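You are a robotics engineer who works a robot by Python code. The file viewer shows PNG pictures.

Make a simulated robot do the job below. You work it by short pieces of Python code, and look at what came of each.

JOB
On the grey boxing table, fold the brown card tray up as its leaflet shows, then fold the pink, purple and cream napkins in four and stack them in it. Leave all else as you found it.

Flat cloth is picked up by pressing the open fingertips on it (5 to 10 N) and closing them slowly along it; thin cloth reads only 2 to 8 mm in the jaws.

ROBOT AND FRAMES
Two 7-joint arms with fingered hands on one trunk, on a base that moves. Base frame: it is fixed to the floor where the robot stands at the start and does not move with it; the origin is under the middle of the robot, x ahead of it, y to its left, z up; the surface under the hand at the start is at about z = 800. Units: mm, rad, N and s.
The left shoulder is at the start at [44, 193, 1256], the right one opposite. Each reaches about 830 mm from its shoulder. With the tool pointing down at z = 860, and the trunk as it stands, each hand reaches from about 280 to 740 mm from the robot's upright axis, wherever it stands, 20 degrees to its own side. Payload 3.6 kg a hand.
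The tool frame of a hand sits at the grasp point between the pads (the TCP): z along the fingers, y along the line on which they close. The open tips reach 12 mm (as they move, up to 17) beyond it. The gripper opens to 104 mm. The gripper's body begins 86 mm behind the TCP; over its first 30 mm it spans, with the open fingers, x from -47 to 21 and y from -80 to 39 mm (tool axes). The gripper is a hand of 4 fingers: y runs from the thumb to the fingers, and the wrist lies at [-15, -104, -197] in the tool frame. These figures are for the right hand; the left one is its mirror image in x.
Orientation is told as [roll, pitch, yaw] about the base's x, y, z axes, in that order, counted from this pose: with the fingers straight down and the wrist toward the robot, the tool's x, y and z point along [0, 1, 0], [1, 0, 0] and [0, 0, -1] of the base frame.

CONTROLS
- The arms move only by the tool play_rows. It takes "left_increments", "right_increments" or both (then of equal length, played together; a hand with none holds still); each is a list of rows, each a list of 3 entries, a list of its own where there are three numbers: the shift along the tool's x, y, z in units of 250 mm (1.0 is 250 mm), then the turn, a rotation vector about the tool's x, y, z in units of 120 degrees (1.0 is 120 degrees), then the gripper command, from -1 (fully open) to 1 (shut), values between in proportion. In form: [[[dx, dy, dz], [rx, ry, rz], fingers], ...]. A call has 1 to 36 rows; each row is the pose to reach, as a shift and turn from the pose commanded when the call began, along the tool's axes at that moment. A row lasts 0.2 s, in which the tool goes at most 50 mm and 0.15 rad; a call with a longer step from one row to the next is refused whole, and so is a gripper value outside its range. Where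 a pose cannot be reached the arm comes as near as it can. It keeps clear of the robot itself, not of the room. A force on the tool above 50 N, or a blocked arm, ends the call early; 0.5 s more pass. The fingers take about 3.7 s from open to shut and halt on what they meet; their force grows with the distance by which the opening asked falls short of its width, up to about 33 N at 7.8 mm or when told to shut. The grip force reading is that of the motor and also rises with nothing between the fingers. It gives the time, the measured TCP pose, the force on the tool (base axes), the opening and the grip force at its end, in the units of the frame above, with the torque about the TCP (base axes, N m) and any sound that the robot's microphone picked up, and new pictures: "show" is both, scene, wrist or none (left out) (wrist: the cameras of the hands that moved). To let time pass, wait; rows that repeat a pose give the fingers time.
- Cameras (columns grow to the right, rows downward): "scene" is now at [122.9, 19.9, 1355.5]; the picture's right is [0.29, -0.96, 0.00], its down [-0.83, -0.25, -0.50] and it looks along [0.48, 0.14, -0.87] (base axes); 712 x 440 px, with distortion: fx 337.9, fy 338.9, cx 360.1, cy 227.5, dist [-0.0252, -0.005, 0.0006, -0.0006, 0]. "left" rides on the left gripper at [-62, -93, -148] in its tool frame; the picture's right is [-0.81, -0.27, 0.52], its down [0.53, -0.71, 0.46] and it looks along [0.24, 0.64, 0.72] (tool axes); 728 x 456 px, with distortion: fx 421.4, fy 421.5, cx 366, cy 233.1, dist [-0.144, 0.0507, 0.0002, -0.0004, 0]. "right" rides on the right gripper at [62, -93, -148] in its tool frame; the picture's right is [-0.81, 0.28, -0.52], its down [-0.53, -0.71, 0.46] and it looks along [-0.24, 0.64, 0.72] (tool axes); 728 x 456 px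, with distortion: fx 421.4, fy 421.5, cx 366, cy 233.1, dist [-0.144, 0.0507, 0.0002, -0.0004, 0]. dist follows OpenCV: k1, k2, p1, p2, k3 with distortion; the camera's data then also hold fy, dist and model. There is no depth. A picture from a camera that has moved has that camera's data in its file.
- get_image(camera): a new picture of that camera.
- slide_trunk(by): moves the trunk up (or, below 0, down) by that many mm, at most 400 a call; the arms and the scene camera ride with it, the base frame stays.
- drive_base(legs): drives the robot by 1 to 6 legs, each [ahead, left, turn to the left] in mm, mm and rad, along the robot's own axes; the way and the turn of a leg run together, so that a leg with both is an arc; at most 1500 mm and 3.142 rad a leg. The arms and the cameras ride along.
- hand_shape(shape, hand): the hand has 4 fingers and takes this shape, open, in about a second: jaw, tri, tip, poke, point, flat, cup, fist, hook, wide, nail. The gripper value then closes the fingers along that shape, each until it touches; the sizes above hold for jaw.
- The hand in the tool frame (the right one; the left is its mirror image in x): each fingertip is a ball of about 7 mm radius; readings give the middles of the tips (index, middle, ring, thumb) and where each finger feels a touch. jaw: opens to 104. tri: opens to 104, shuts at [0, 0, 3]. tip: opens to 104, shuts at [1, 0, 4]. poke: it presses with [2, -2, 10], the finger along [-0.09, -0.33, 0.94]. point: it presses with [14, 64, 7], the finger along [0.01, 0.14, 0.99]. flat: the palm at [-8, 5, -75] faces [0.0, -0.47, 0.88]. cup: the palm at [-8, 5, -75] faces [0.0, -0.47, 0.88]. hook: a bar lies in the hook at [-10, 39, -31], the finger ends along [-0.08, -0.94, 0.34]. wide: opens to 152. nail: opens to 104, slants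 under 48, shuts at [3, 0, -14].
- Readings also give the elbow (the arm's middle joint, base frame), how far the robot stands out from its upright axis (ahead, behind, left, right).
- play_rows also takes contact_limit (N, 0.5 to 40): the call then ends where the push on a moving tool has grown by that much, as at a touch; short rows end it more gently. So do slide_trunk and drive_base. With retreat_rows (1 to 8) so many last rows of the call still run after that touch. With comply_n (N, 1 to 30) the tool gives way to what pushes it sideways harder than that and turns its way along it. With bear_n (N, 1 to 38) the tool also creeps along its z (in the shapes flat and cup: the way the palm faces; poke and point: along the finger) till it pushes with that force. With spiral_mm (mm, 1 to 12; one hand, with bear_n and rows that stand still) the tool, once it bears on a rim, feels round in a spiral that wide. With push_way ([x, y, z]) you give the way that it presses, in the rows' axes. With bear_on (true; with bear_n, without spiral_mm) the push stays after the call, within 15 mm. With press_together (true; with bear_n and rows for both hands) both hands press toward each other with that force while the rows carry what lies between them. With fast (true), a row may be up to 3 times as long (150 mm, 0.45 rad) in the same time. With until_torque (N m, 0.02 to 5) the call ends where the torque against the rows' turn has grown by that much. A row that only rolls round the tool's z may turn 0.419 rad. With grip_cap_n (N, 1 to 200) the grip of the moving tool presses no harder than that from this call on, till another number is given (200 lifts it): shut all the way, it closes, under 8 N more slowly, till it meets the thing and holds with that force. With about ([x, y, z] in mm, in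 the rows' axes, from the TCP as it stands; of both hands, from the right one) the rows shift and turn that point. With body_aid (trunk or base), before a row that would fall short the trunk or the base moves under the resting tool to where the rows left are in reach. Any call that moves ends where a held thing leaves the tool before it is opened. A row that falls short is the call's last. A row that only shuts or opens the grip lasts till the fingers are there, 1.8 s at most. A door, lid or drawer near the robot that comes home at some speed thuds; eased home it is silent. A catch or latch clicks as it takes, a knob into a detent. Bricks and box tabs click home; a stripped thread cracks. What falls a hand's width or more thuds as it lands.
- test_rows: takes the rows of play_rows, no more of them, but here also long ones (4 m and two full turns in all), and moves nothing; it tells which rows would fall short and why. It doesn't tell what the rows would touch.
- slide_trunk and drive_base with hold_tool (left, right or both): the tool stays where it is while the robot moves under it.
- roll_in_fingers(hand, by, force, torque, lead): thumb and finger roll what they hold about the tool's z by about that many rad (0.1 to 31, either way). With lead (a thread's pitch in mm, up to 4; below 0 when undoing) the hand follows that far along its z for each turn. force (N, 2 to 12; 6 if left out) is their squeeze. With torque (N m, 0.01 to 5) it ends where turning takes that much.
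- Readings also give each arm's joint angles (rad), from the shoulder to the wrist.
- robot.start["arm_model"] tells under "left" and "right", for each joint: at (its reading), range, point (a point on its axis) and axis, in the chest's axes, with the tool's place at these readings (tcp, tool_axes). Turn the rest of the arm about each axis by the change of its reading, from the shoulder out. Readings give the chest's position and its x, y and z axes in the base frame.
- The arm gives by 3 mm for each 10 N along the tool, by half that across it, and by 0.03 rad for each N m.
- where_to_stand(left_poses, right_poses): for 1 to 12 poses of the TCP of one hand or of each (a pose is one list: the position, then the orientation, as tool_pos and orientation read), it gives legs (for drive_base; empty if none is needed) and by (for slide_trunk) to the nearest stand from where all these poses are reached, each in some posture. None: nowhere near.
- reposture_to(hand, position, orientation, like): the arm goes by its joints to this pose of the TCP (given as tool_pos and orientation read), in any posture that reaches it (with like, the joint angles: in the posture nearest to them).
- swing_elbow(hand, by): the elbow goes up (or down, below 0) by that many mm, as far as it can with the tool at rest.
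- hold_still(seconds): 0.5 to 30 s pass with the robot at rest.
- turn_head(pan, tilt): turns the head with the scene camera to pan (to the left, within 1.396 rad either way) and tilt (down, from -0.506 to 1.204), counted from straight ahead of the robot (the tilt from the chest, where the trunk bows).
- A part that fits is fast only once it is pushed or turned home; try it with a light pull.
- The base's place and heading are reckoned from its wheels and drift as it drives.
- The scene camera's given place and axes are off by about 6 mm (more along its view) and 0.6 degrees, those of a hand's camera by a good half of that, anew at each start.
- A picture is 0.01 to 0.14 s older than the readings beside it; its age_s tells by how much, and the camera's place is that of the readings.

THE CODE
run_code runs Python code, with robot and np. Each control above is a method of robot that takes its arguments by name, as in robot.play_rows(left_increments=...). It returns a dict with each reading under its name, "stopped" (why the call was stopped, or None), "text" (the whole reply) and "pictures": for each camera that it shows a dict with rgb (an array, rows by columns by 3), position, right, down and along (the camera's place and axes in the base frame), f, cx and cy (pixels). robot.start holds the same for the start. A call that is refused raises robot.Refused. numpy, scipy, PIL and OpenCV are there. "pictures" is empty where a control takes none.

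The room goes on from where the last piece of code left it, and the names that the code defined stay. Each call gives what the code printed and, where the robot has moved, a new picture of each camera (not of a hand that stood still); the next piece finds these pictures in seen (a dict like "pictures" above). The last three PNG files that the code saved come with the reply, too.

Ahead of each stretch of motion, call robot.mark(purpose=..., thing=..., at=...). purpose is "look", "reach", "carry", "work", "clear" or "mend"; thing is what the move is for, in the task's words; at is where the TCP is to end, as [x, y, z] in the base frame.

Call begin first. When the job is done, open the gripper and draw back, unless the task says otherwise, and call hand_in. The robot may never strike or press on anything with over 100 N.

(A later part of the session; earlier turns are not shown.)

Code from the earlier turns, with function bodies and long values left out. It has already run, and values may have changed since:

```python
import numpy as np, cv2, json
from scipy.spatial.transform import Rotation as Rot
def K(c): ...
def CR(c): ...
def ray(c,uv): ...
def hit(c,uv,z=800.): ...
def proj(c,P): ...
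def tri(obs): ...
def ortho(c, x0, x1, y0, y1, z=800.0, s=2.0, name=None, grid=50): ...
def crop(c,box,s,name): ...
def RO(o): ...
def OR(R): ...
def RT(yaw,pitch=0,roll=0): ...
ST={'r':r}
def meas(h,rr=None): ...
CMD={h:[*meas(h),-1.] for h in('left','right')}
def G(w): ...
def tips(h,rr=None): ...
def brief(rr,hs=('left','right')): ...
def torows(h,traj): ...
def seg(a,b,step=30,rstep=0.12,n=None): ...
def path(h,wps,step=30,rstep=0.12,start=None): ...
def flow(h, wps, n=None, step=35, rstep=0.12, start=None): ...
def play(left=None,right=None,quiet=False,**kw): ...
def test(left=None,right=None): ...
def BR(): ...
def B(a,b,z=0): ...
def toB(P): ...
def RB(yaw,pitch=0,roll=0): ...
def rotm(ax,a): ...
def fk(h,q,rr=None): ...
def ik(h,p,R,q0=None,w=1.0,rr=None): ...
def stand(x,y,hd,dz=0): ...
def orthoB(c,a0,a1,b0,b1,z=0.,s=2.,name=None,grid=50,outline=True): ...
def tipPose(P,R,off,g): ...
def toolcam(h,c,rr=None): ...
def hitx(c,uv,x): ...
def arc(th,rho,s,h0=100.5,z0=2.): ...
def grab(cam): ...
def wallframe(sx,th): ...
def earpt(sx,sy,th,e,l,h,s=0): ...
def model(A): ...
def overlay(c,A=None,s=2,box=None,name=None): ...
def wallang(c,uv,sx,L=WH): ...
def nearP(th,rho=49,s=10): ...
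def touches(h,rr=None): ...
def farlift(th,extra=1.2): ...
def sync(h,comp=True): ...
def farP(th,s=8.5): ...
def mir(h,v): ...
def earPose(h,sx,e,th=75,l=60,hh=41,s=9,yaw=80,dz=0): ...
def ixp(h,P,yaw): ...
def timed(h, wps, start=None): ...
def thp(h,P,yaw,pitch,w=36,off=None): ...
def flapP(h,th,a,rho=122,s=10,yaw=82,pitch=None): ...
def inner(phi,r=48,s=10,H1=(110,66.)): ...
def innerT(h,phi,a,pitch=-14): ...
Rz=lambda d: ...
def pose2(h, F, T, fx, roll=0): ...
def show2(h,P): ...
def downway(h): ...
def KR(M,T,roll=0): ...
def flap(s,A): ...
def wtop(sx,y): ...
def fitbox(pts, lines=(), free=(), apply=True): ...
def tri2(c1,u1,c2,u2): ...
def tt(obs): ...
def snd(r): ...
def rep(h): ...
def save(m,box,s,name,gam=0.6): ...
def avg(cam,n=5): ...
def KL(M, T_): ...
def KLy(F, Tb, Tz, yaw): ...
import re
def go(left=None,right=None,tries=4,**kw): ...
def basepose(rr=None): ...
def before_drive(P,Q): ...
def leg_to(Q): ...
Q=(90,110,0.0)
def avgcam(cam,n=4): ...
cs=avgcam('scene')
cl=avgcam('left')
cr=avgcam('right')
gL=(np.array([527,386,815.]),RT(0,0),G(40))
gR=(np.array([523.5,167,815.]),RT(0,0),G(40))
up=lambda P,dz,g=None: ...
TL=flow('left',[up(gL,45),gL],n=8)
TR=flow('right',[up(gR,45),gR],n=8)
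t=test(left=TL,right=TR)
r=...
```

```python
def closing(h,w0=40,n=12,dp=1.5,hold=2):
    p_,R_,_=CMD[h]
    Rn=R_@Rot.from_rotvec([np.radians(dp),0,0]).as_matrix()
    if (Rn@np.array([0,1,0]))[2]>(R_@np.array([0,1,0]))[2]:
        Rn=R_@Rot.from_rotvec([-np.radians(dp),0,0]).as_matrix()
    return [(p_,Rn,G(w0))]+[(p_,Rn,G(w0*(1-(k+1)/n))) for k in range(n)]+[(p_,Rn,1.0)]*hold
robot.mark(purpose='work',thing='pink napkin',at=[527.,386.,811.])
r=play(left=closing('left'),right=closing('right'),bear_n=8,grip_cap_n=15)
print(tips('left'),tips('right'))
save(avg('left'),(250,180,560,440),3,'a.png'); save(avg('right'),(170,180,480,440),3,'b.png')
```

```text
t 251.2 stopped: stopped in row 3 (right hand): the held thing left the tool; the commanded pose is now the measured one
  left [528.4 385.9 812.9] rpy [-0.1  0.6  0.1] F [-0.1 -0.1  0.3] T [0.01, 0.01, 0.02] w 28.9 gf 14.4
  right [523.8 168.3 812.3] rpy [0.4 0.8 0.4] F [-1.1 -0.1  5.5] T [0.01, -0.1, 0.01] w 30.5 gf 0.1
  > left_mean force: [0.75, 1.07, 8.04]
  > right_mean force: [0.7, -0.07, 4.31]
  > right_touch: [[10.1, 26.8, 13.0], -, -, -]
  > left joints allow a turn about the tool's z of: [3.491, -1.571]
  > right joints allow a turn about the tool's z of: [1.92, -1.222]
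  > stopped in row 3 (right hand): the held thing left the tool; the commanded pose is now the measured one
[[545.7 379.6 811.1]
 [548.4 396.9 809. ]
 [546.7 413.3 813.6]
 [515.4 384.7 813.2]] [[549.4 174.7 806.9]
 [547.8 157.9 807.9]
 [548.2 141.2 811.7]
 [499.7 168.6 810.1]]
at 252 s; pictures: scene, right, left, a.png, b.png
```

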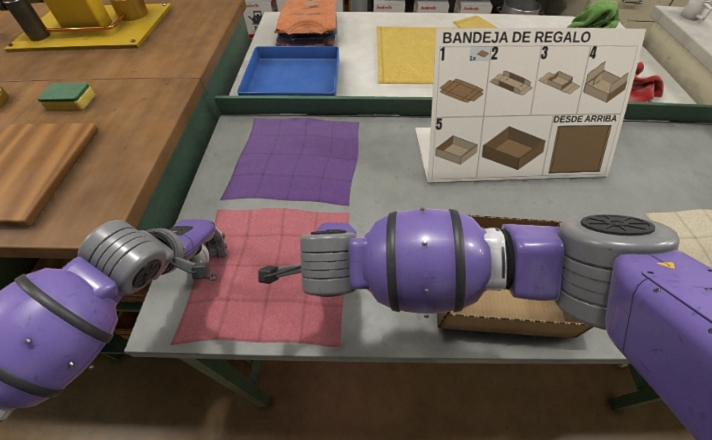

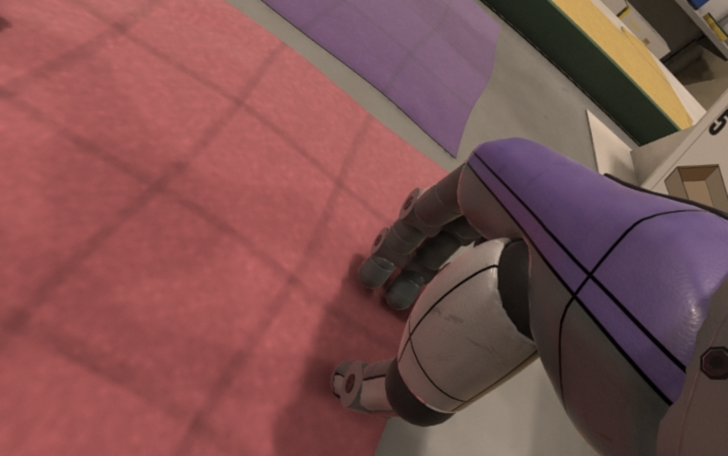

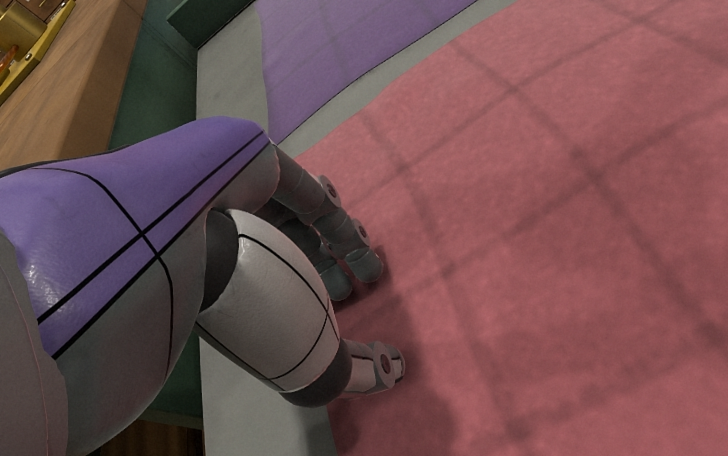

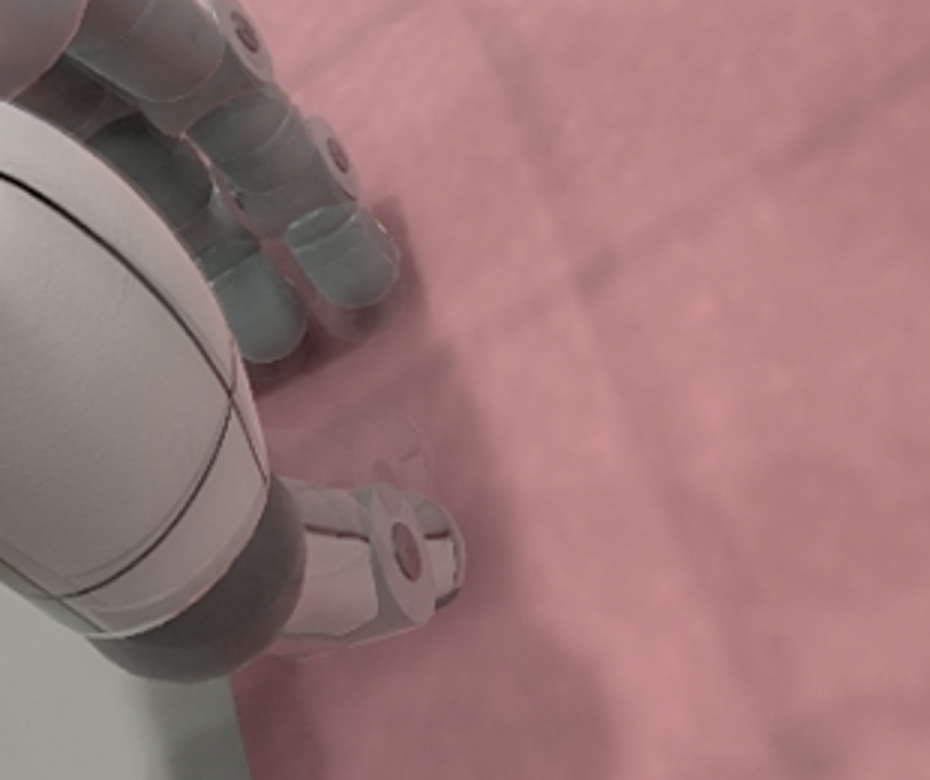

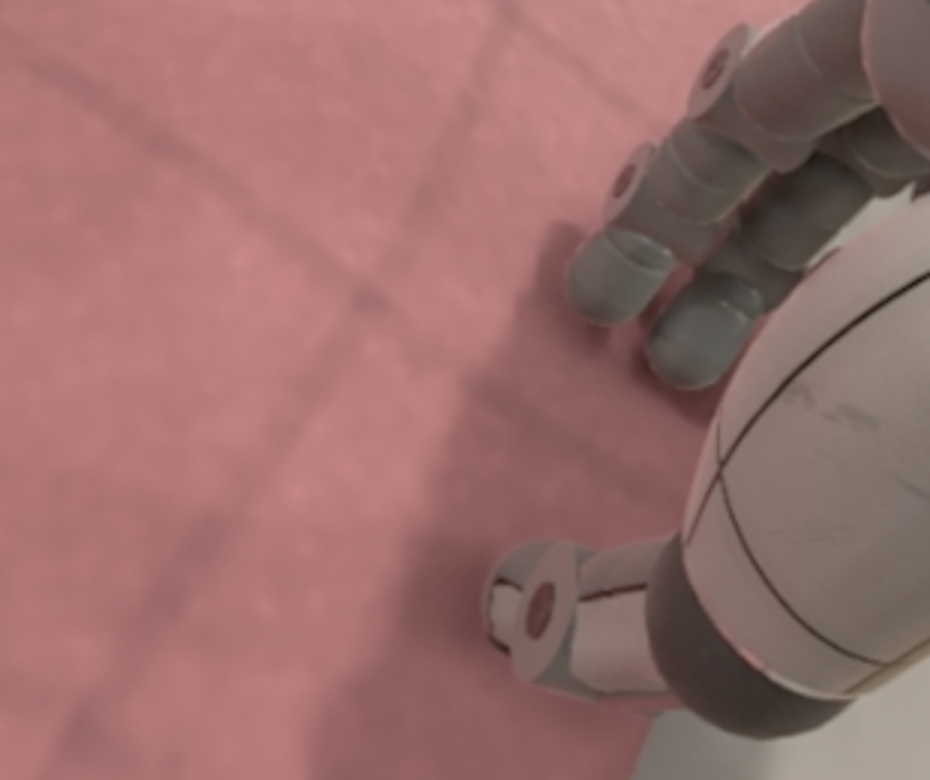

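```python
sync('left',comp=False); sync('right',comp=False)
def closing2(h,w0=30,n=10,pre=3,hold=2):
    p_,R_,_=CMD[h]
    return [(p_,R_,G(w0))]*pre+[(p_,R_,G(w0*(1-(k+1)/n))) for k in range(n)]+[(p_,R_,1.0)]*hold
r=play(left=closing2('left',32),right=closing2('right',32),bear_n=8,grip_cap_n=20)
print(tips('left'),tips('right'))
print(r['left_fingertips'],r['right_fingertips'])
```

```text
t 253.7 stopped: stopped in row 6 (left hand): the held thing left the tool; the commanded pose is now the measured one
  left [530.8 386.  812.6] rpy [-0.1  0.   0. ] F [-0.9 -0.1  4.3] T [0.03, -0.06, 0.01] w 20.2 gf 0.0
  right [524.9 168.1 810.5] rpy [0.4 0.6 0.3] F [-0.1  0.   1.1] T [0.05, -0.04, 0.01] w 13.2 gf 8.7
  > left_mean force: [0.38, -0.21, 5.92]
  > right_mean force: [1.07, 0.19, 5.86]
  > left joints allow a turn about the tool's z of: [3.491, -1.396]
  > right joints allow a turn about the tool's z of: [1.92, -1.222]
  > stopped in row 6 (left hand): the held thing left the tool; the commanded pose is now the measured one
[[549.  379.6 808. ]
 [548.6 397.3 808.9]
 [549.1 413.4 813.5]
 [511.2 386.2 809.1]] [[534.3 173.9 807.5]
 [536.8 157.1 807.5]
 [534.9 140.3 810.1]
 [519.6 169.5 810.4]]
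[[-6.4, 18.2, 4.6], [11.3, 17.8, 3.7], [27.4, 18.3, -1.0], [0.2, -19.6, 3.5]] [[5.7, 9.5, 2.9], [-11.1, 11.9, 2.8], [-27.9, 9.9, 0.1], [1.4, -5.3, 0.2]]
at 254 s; pictures: scene, right, left
```

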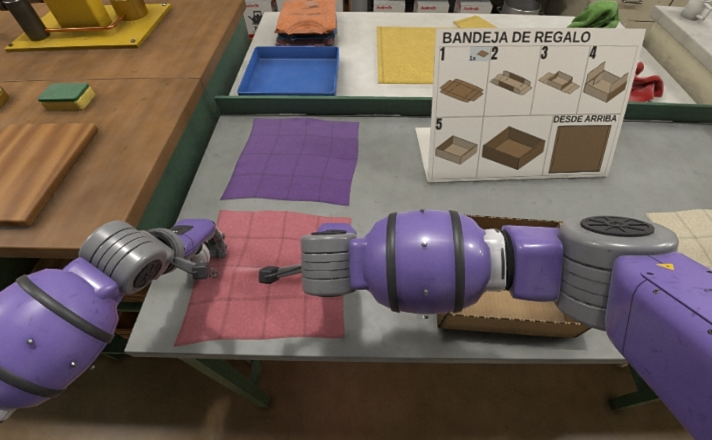

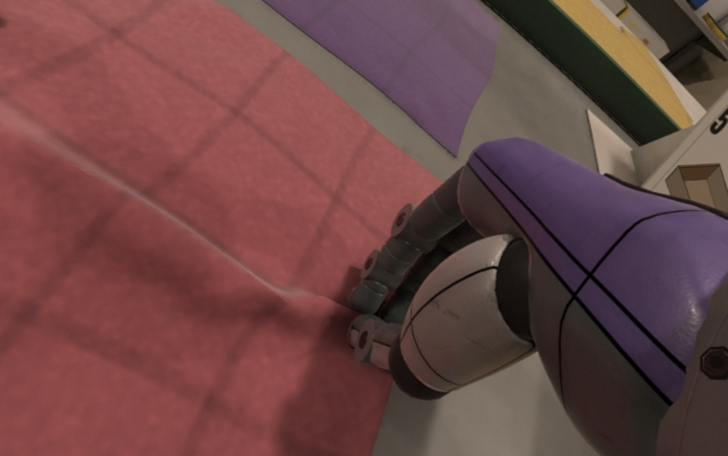

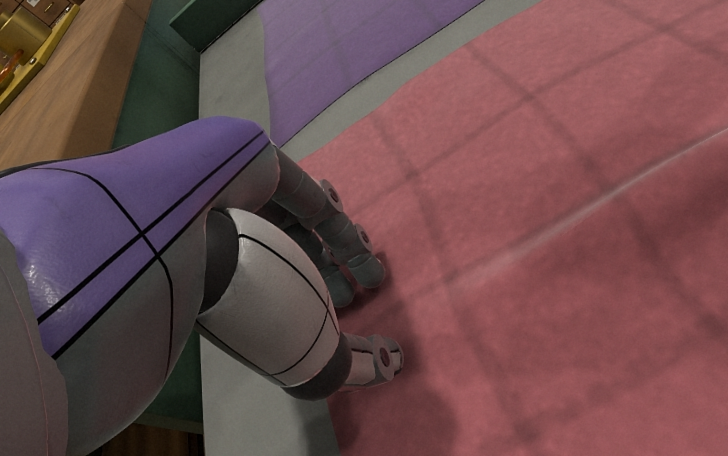

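```python
sync('left',comp=False); sync('right',comp=False)
def shutrows(h,n): 
    p_,R_,_=CMD[h]; return [(p_,R_,1.0)]*n
TL=closing2('left',20,n=5,pre=1,hold=3); TR=closing2('right',12,n=5,pre=1,hold=3)
r=play(left=TL,right=TR,bear_n=8,grip_cap_n=20)
print(tips('left'),tips('right'))
print(r['left_fingertips'],r['right_fingertips'])
```

```text
t 257.5 stopped: None
  left [531.3 386.2 811.4] rpy [-0.1 -0.1  0.1] F [-0.2  1.3  8.4] T [-0.05, -0.07, 0.03] w 5.1 gf 19.9
  right [525.4 169.5 811.1] rpy [0.7 0.4 0.4] F [-0.5  1.2  7.5] T [0.09, -0.13, 0.01] w 1.6 gf 20.3
  > left_mean force: [-0.09, 0.2, 8.32]
  > right_mean force: [-0.48, 0.36, 7.82]
  > right_touch: [[5.6, 8.4, 11.8], -, -, -]
  > left joints allow a turn about the tool's z of: [3.491, -1.396]
  > right joints allow a turn about the tool's z of: [1.92, -1.222]
[[540.1 379.8 808.7]
 [537.6 396.9 809.9]
 [535.5 414.  812. ]
 [528.1 385.4 810.3]] [[534.  172.6 807.6]
 [532.  159.  807.5]
 [528.8 141.2 811.5]
 [520.3 167.6 810.2]]
[[-6.4, 8.8, 2.7], [10.7, 6.3, 1.5], [27.8, 4.3, -0.6], [-0.8, -3.2, 1.1]] [[3.0, 8.6, 3.5], [-10.6, 6.6, 3.4], [-28.3, 3.2, -0.8], [-1.9, -5.1, 0.9]]
at 258 s; pictures: scene, right, left
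```

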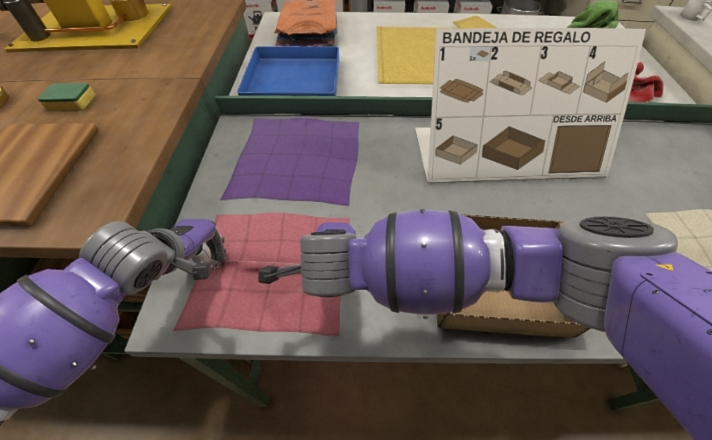

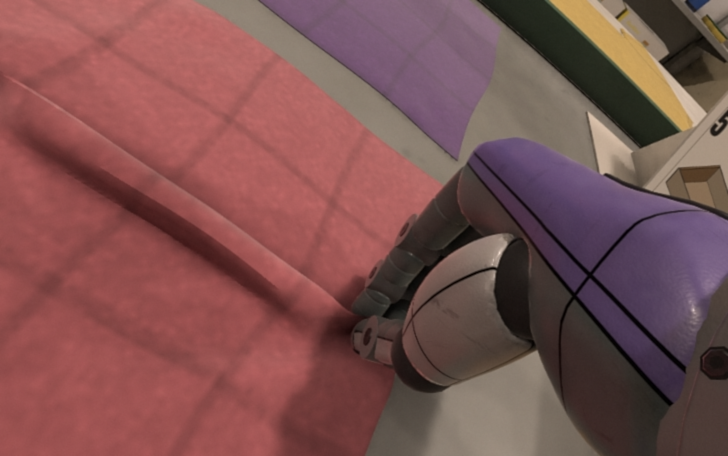

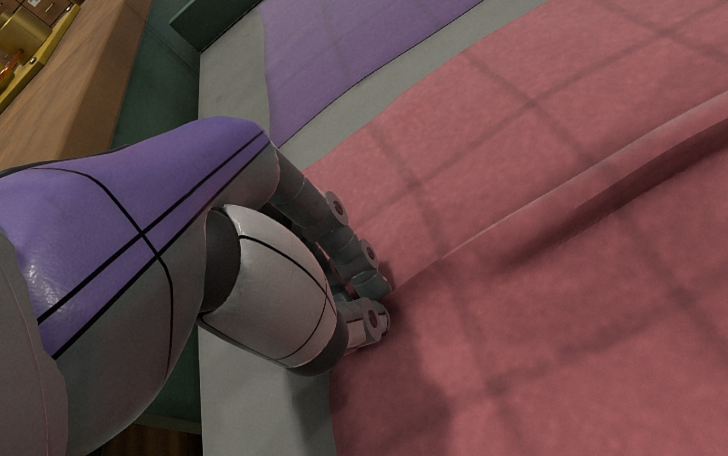

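```python
save(avg('left'),(300,220,560,400),4,'a.png'); save(avg('right'),(170,220,430,400),4,'b.png')
sync('left'); sync('right')
print(CMD['left'][0],CMD['right'][0])
PL=(CMD['left'][0].copy(),CMD['left'][1],1.0); PR=(CMD['right'][0].copy(),CMD['right'][1],1.0)
robot.mark(purpose='work',thing='pink napkin, first fold',at=[531.,386.,960.])
r=play(left=[up(PL,d) for d in (5,12,22,35,52)],right=[up(PR,d) for d in (5,12,22,35,52)])
print(r['left_fingertips'],r['right_fingertips'])
```

```text
[531.3 386.  808.9] [525.5 169.3 808.9]
t 259.7 stopped: None
  left [530.8 386.5 858.7] rpy [-0.1  0.3  0. ] F [-0.1  0.   0.1] T [0.0, 0.01, 0.0] w 4.3 gf 20.3
  right [525.7 168.7 859.1] rpy [0.4 0.7 0.3] F [ 0.   0.3 -0.2] T [-0.01, 0.0, -0.01] w 1.6 gf 19.7
  > left joints allow a turn about the tool's z of: [3.665, -1.396]
  > right joints allow a turn about the tool's z of: [1.92, -1.222]
[[-6.4, 8.8, 2.7], [10.7, 6.3, 1.5], [26.7, 4.8, -0.5], [-0.8, -1.5, 1.1]] [[3.0, 8.6, 3.5], [-10.6, 6.6, 3.4], [-28.3, 3.2, -0.8], [-1.9, -5.1, 0.9]]
at 260 s; pictures: scene, right, left, a.png, b.png
```

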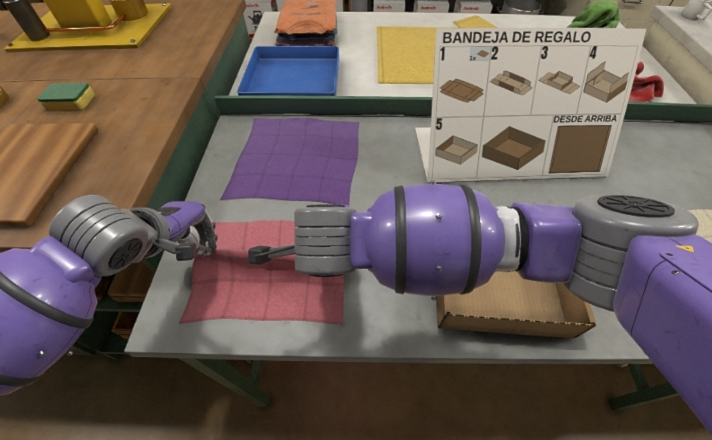

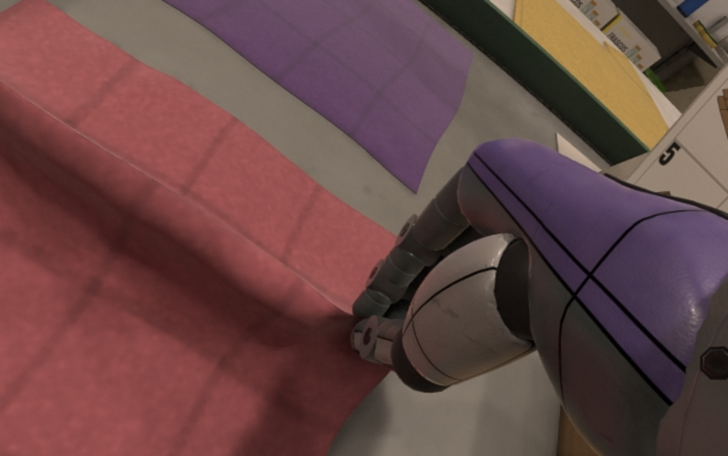

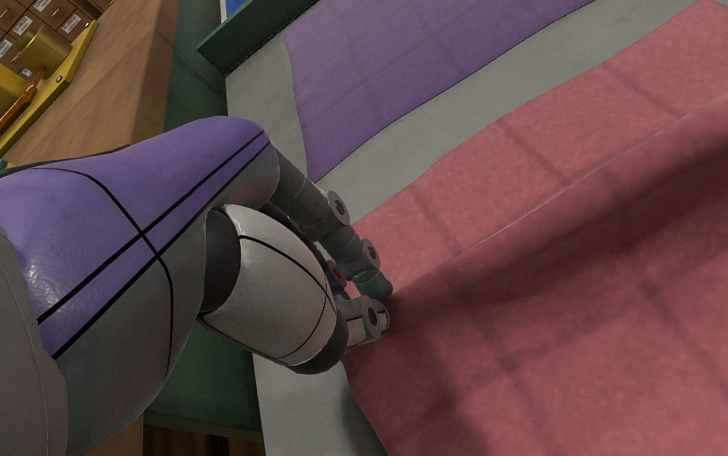

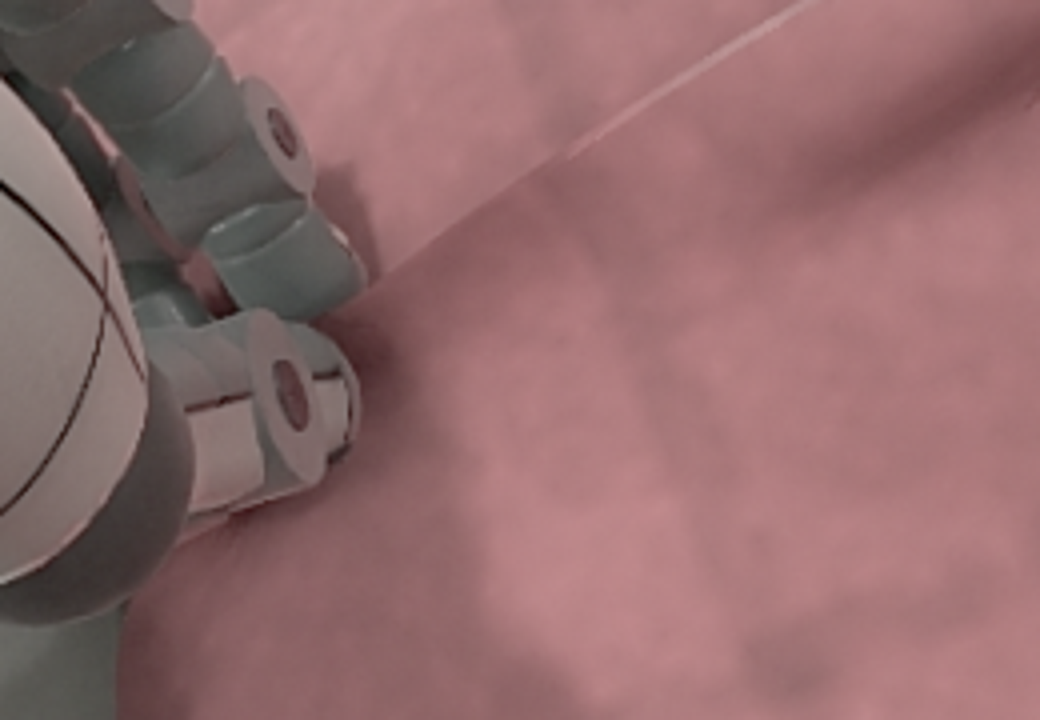

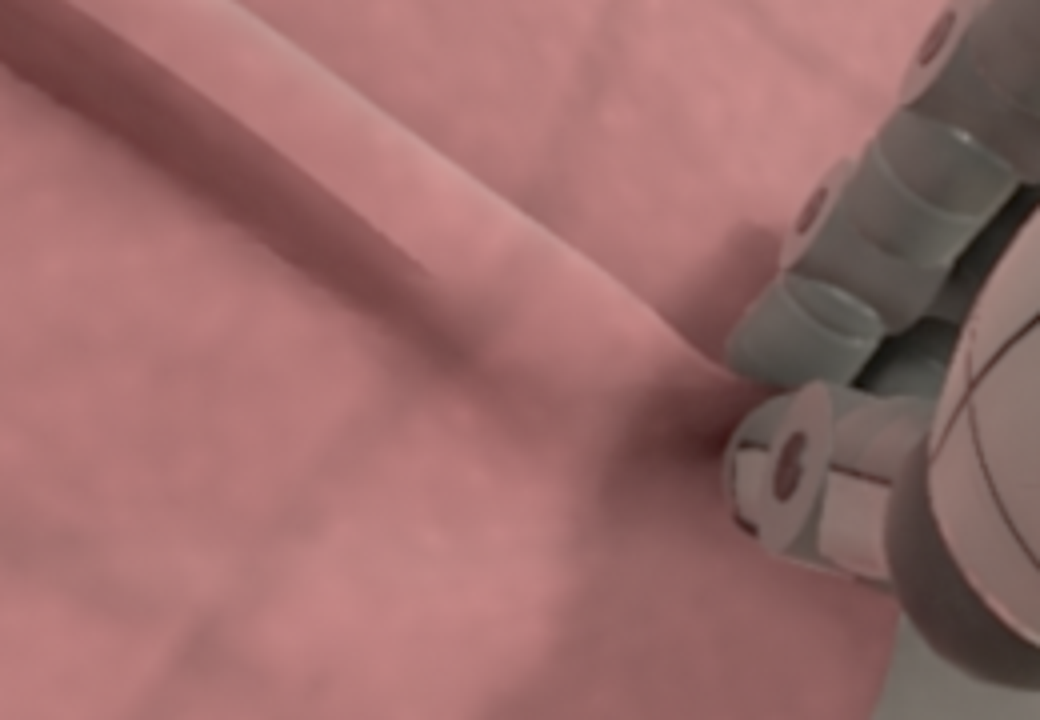

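```python
TL=[up(PL,d) for d in (70,90,110,130,146,156,160,160)]; TR=[up(PR,d) for d in (70,90,110,130,146,156,160,160)]
print(test(left=TL,right=TR)['text'].split('\n')[0])
r=play(left=TL,right=TR)
cs=avgcam('scene'); cl=avgcam('left'); cr=avgcam('right')
crop(cs,(120,140,400,360),4,'a.png')
```

```text
every row is in reach
left fingertips at the last pose, as now bent (base frame): [[540.0, 380.0, 964.0], [537.0, 398.0, 965.0], [535.0, 414.0, 967.0], [529.0, 386.0, 966.0]]
right fingertips at the last pose, as now bent (base frame): [[533.0, 172.0, 963.0], [531.0, 159.0, 964.0], [529.0, 140.0, 967.0], [520.0, 167.0, 966.0]]
every row is in reach
t 261.7 stopped: None
  left [531.  386.5 967.2] rpy [-0.1  0.3  0.1] F [ 0.  -0.2  0.1] T [0.0, 0.02, 0.01] w 4.3 gf 20.2
  right [525.1 168.5 967.1] rpy [0.4 0.7 0.3] F [-0.2 -0.3 -0.7] T [0.08, -0.08, 0.03] w 1.6 gf 20.2
  > left joints allow a turn about the tool's z of: [3.665, -0.873]
  > right joints allow a turn about the tool's z of: [1.571, -4.189]
at 263 s; pictures: scene, right, left, a.png
```

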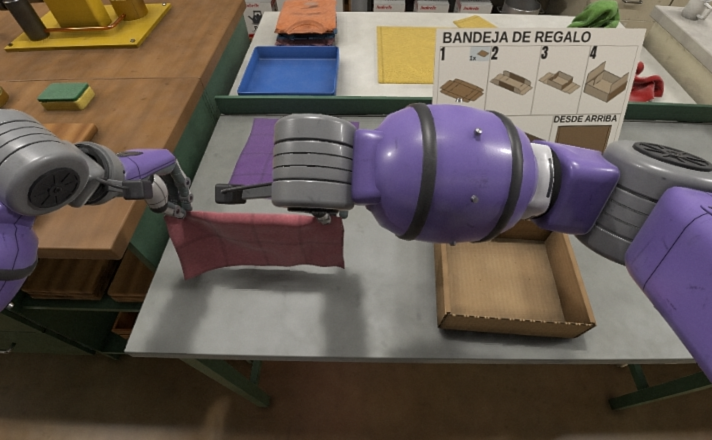

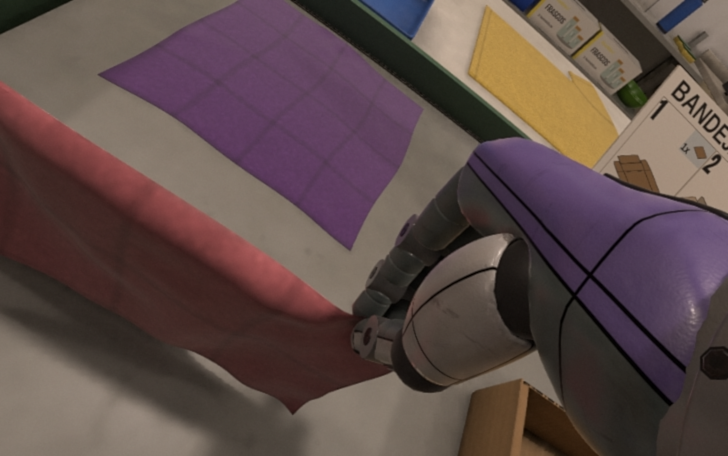

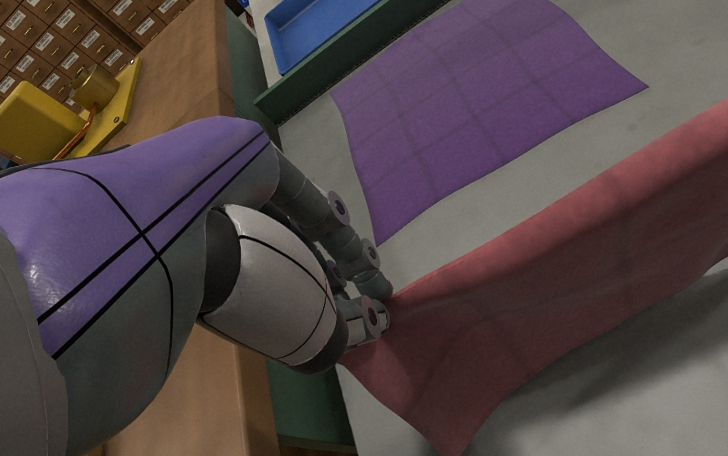

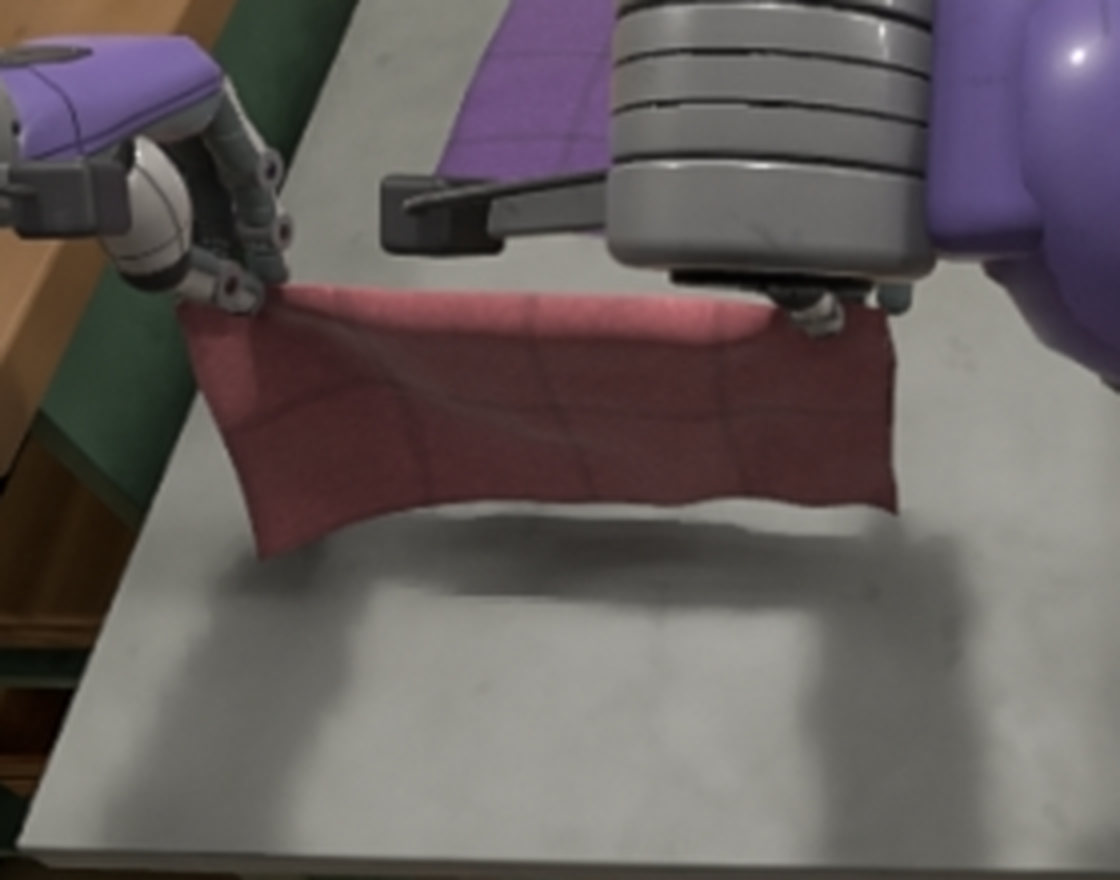

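```python
def pair(x,yc,z,pit,half,g=1.0,yaw=0):
    d=Rz(yaw)@np.array([0,half,0.]); c=np.array([x,yc,z],float)
    return (c+d,RT(yaw,pit),g),(c-d,RT(yaw,pit),g)
half=(386.5-168.5)/2+0.5
wp=[pair(455,215,968,0,half),pair(462,200,945,3,half),pair(540,200,876,14,half),pair(598,200,832,22,half),pair(622,200,820,25,half)]
TL=flow('left',[wp[0][0]],n=5)+flow('left',[w[0] for w in wp[1:]],n=14,start=wp[0][0])
TR=flow('right',[wp[0][1]],n=5)+flow('right',[w[1] for w in wp[1:]],n=14,start=wp[0][1])
t=test(left=TL,right=TR)
if 'every row is in reach' in t['text']:
    robot.mark(purpose='work',thing='pink napkin, first fold',at=[622.,309.,820.])
    r=play(left=TL,right=TR)
    cs=avgcam('scene'); cl=avgcam('left'); cr=avgcam('right')
    ortho(cs,380,720,20,400,802,2.5,'a.png',grid=20)
```

```text
every row is in reach
left fingertips at the last pose, as now bent (base frame): [[627.0, 303.0, 811.0], [625.0, 321.0, 813.0], [624.0, 337.0, 816.0], [618.0, 309.0, 818.0]]
right fingertips at the last pose, as now bent (base frame): [[627.0, 92.0, 811.0], [626.0, 79.0, 813.0], [624.0, 61.0, 817.0], [617.0, 88.0, 819.0]]
t 266.9 stopped: None
  left [620.6 309.4 817.6] rpy [-0.2 25.4 -0.1] F [ 0.  -0.3  0.5] T [0.0, -0.01, 0.02] w 4.1 gf 19.9
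  right [621.4  89.5 818.4] rpy [-0.3 25.1 -0.4] F [-0.5  0.2  0. ] T [0.04, -0.08, -0.01] w 1.6 gf 19.8
  > left joints allow a turn about the tool's z of: [1.047, -1.222]
  > right joints allow a turn about the tool's z of: [0.873, -1.047]
at 267 s; pictures: scene, right, left, a.png
```

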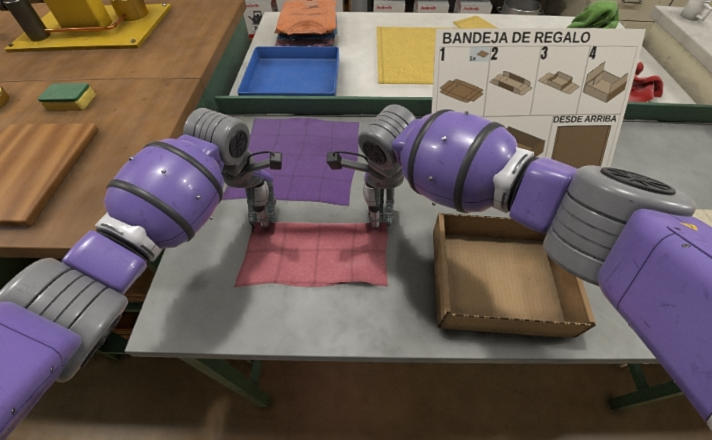

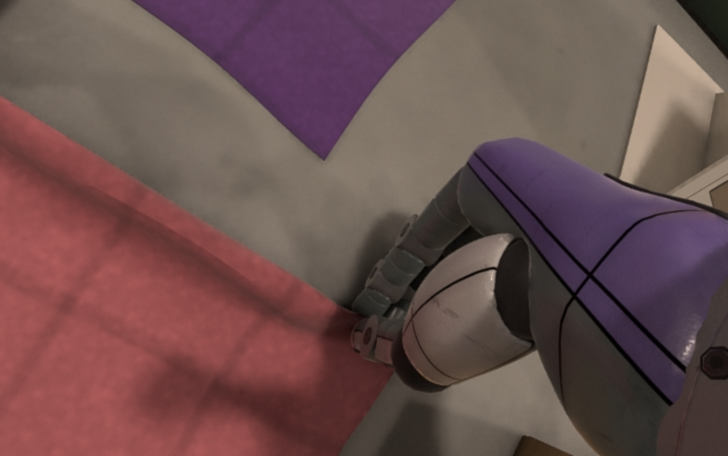

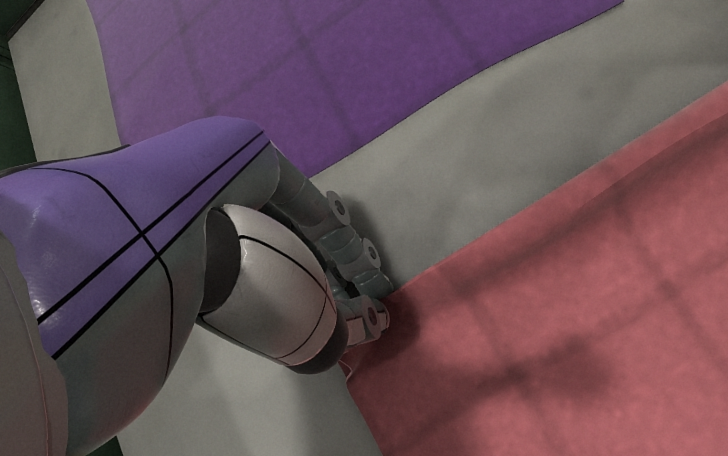

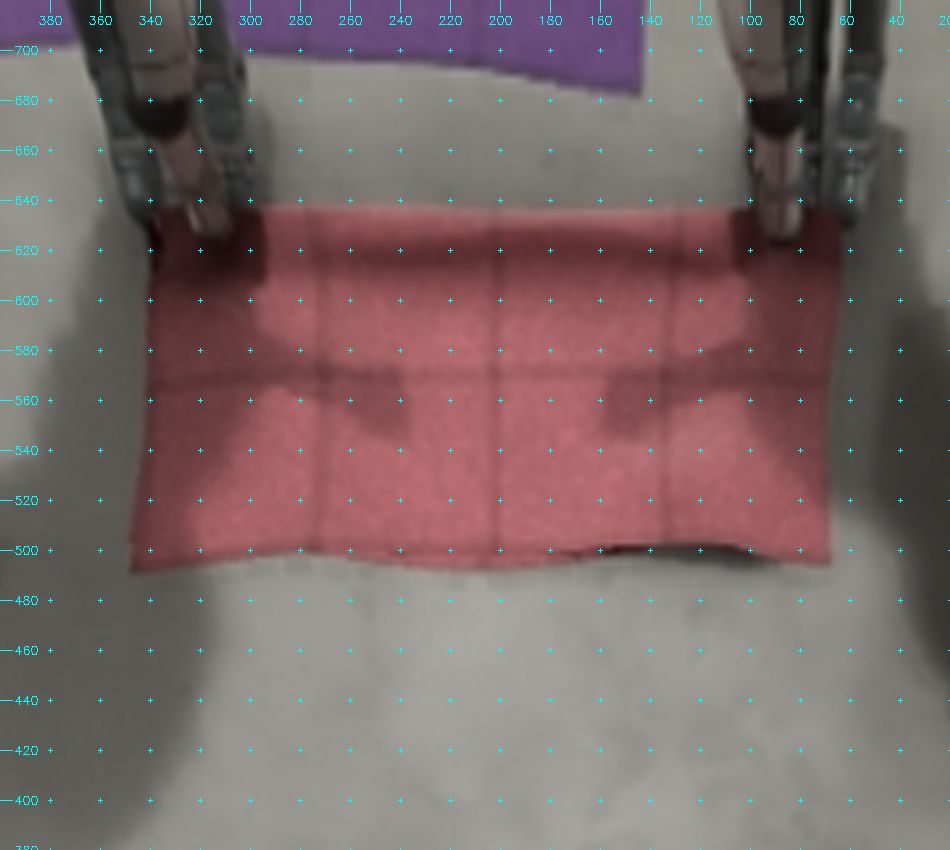

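```python
def release(h,nxt,n=9,w=34,rise=22):
    p_,R_,_=CMD[h]
    a=[(p_+np.array([0,0,d]),R_,G(w)) for d in (0,1,3,6,12)]
    b=(p_+np.array([0,0,rise+20.]),R_,G(40))
    return a+flow(h,[b,nxt],n=n,start=a[-1])
hL=(np.array([600,235,885.]),RT(-75,0),G(40)); hR=(np.array([515,160,885.]),RT(75,0),G(40))
TL=release('left',hL,n=13); TR=release('right',hR,n=13)
t=test(left=TL,right=TR)
if 'every row is in reach' in t['text']:
    robot.mark(purpose='reach',thing='pink napkin, second fold',at=[598.,198.,812.])
    r=go(left=TL,right=TR)
    cs=avgcam('scene'); cl=avgcam('left'); cr=avgcam('right')
    ortho(cl,440,680,30,370,802,2.5,'a.png',grid=20)
    ortho(cr,440,680,30,370,802,2.5,'b.png',grid=20)
    ortho(cs,440,680,30,370,802,2.5,'c.png',grid=20)
```

```text
every row is in reach
left fingertips at the last pose, as now bent (base frame): [[595.0, 225.0, 880.0], [611.0, 233.0, 881.0], [626.0, 239.0, 883.0], [598.0, 237.0, 882.0]]
right fingertips at the last pose, as now bent (base frame): [[514.0, 167.0, 879.0], [526.0, 163.0, 880.0], [543.0, 154.0, 883.0], [515.0, 155.0, 882.0]]
t 271.8 stopped: None
  left [599.4 235.3 882.6] rpy [ -0.4   0.1 -75.1] F [ 0.1 -0.1  0.1] T [0.01, 0.0, 0.01] w 39.2 gf 0.0
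  right [515.1 158.9 883.1] rpy [ 0.   0.2 74.9] F [-0.1 -0.3  0. ] T [0.04, -0.01, -0.01] w 39.7 gf 0.1
  > left joints allow a turn about the tool's z of: [1.571, -2.443]
  > right joints allow a turn about the tool's z of: [2.967, -2.793]
at 272 s; pictures: scene, right, left, a.png, b.png, c.png
```

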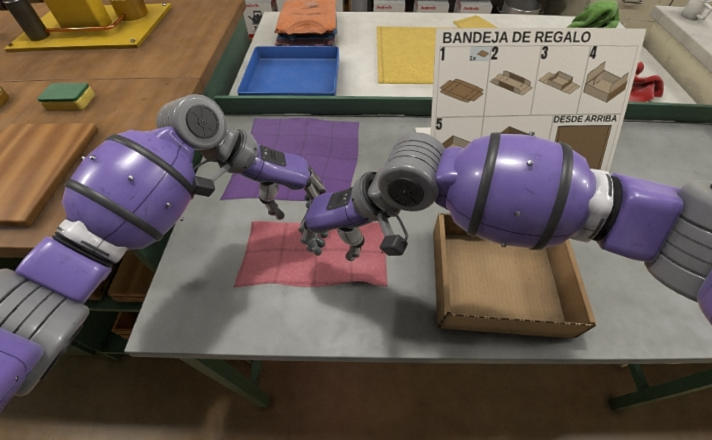

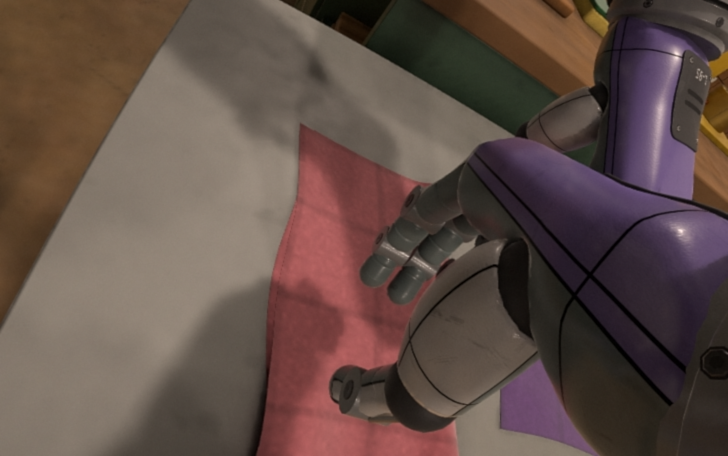

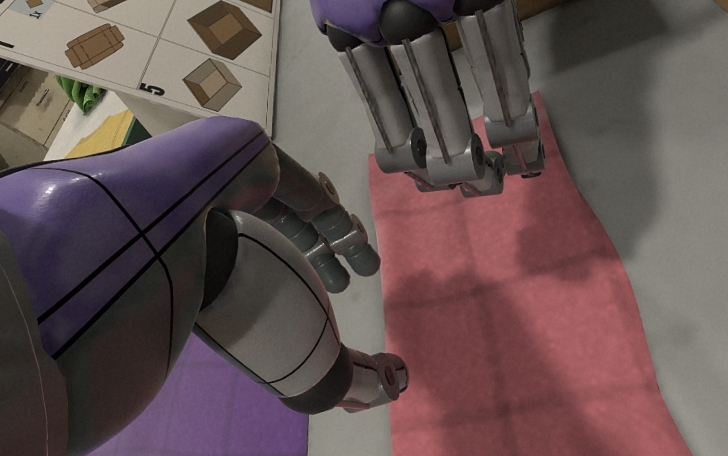

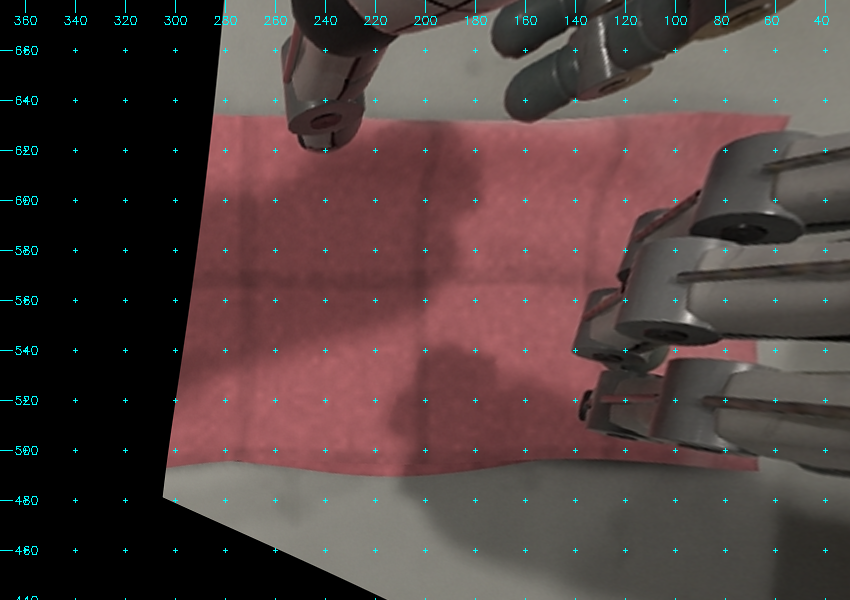

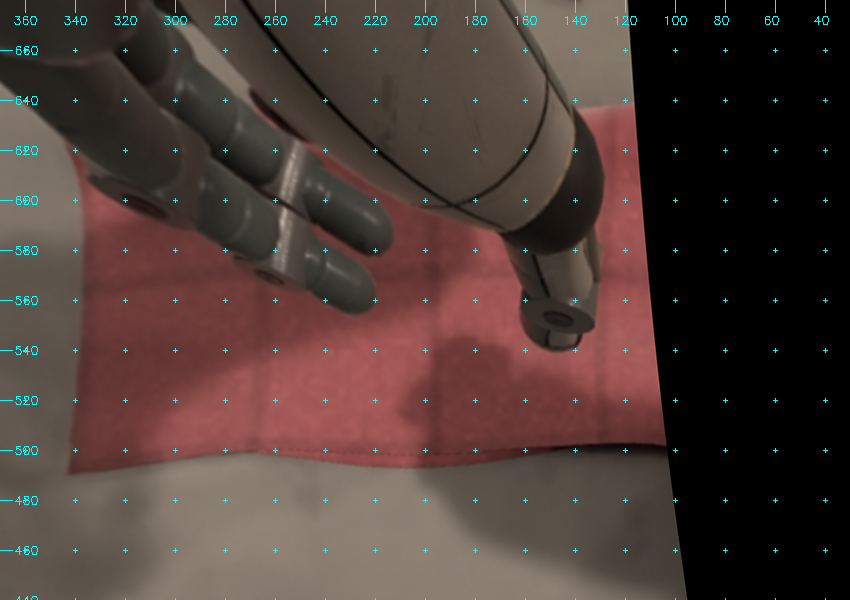

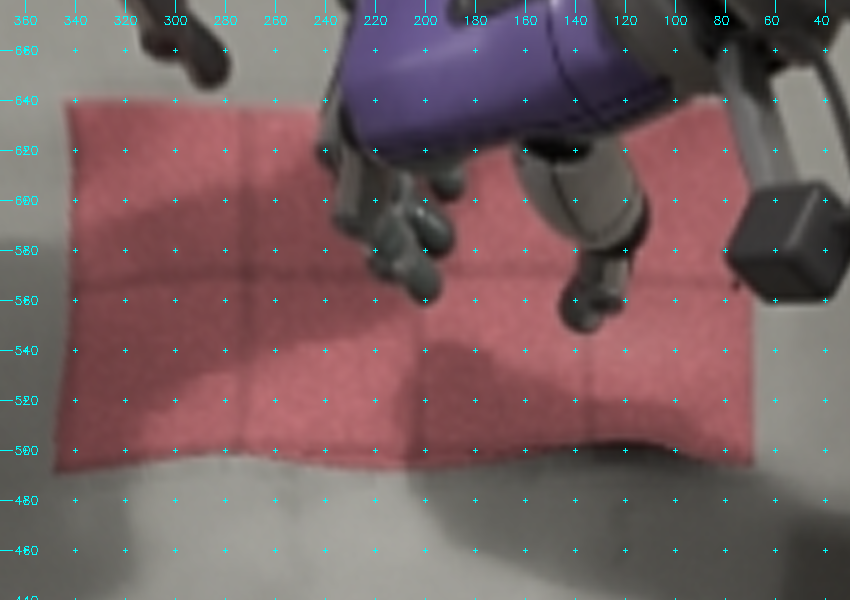

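```python
def pinch(hs=('left','right'),w0=40,n=12,pre=5,force=8,cap=20):
    gs=[G(w0)]*pre+[G(w0*(1-(k+1)/n)) for k in range(n)]+[1.0]*2
    for _ in range(5):
        kw={h:[(CMD[h][0].copy(),CMD[h][1],g_) for g_ in gs] for h in hs}
        rr=play(quiet=True,bear_n=force,grip_cap_n=cap,**kw)
        st=rr['stopped']; print('pinch:',st,[rr[h+'_grip_width'] for h in hs],[rr[h+'_force'] for h in hs])
        if st and 'held thing left' in st:
            k=int(re.search(r'row (\d+)',st).group(1))
            for h in hs: sync(h,comp=False)
            gs=gs[min(k,len(gs)-2):]
            continue
        break
    for h in hs: sync(h); CMD[h][2]=1.0
    for h in hs: print(h,rr[h+'_tool_pos'],rr[h+'_fingertips'],rr.get(h+'_touch'),rr[h+'_finger_force'])
    return rr
sync('left'); sync('right')
gL=(np.array([598,201,816.]),RT(-90,1),G(40)); gR=(np.array([516,201,816.]),RT(90,1),G(40))
TL=flow('left',[up(gL,28),gL],n=5); TR=flow('right',[up(gR,28),gR],n=5)
t=test(left=TL,right=TR)
if 'every row is in reach' in t['text']:
    r=go(left=TL,right=TR)
    robot.mark(purpose='work',thing='pink napkin, second fold',at=[598.,201.,812.])
    r=pinch()
```

```text
every row is in reach
left fingertips at the last pose, as now bent (base frame): [[592.0, 174.0, 812.0], [609.0, 174.0, 812.0], [626.0, 174.0, 815.0], [598.0, 228.0, 814.0]]
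right fingertips at the last pose, as now bent (base frame): [[510.0, 228.0, 812.0], [527.0, 228.0, 812.0], [544.0, 228.0, 816.0], [516.0, 174.0, 814.0]]
t 273.3 stopped: None
  left [598.  201.1 815.5] rpy [ -0.1   0.9 -90.1] F [ 0.  -0.2  0.3] T [0.04, 0.01, 0.01] w 39.2 gf 0.0
  right [515.4 201.6 816. ] rpy [ 0.3  0.7 90.1] F [-0.4 -0.5 -0.3] T [0.1, -0.06, -0.04] w 39.7 gf 0.0
  > left joints allow a turn about the tool's z of: [0.698, -1.396]
  > right joints allow a turn about the tool's z of: [1.92, -1.222]
pinch: None [8.1, 6.2] [[0.5, -0.3, 7.8], [-0.2, 0.9, 7.8]]
left [598.9, 199.6, 811.2] [[-5.9, 10.2, 3.0], [10.6, 9.0, 2.1], [26.6, 6.5, 0.4], [-0.8, -2.4, -0.8]] None 19.6
right [515.7, 202.7, 811.3] [[6.9, 8.1, 3.0], [-9.7, 9.0, 4.0], [-27.7, 6.5, 0.5], [-0.7, -1.5, -0.5]] None 20.0
at 280 s; pictures: scene, right, left
```

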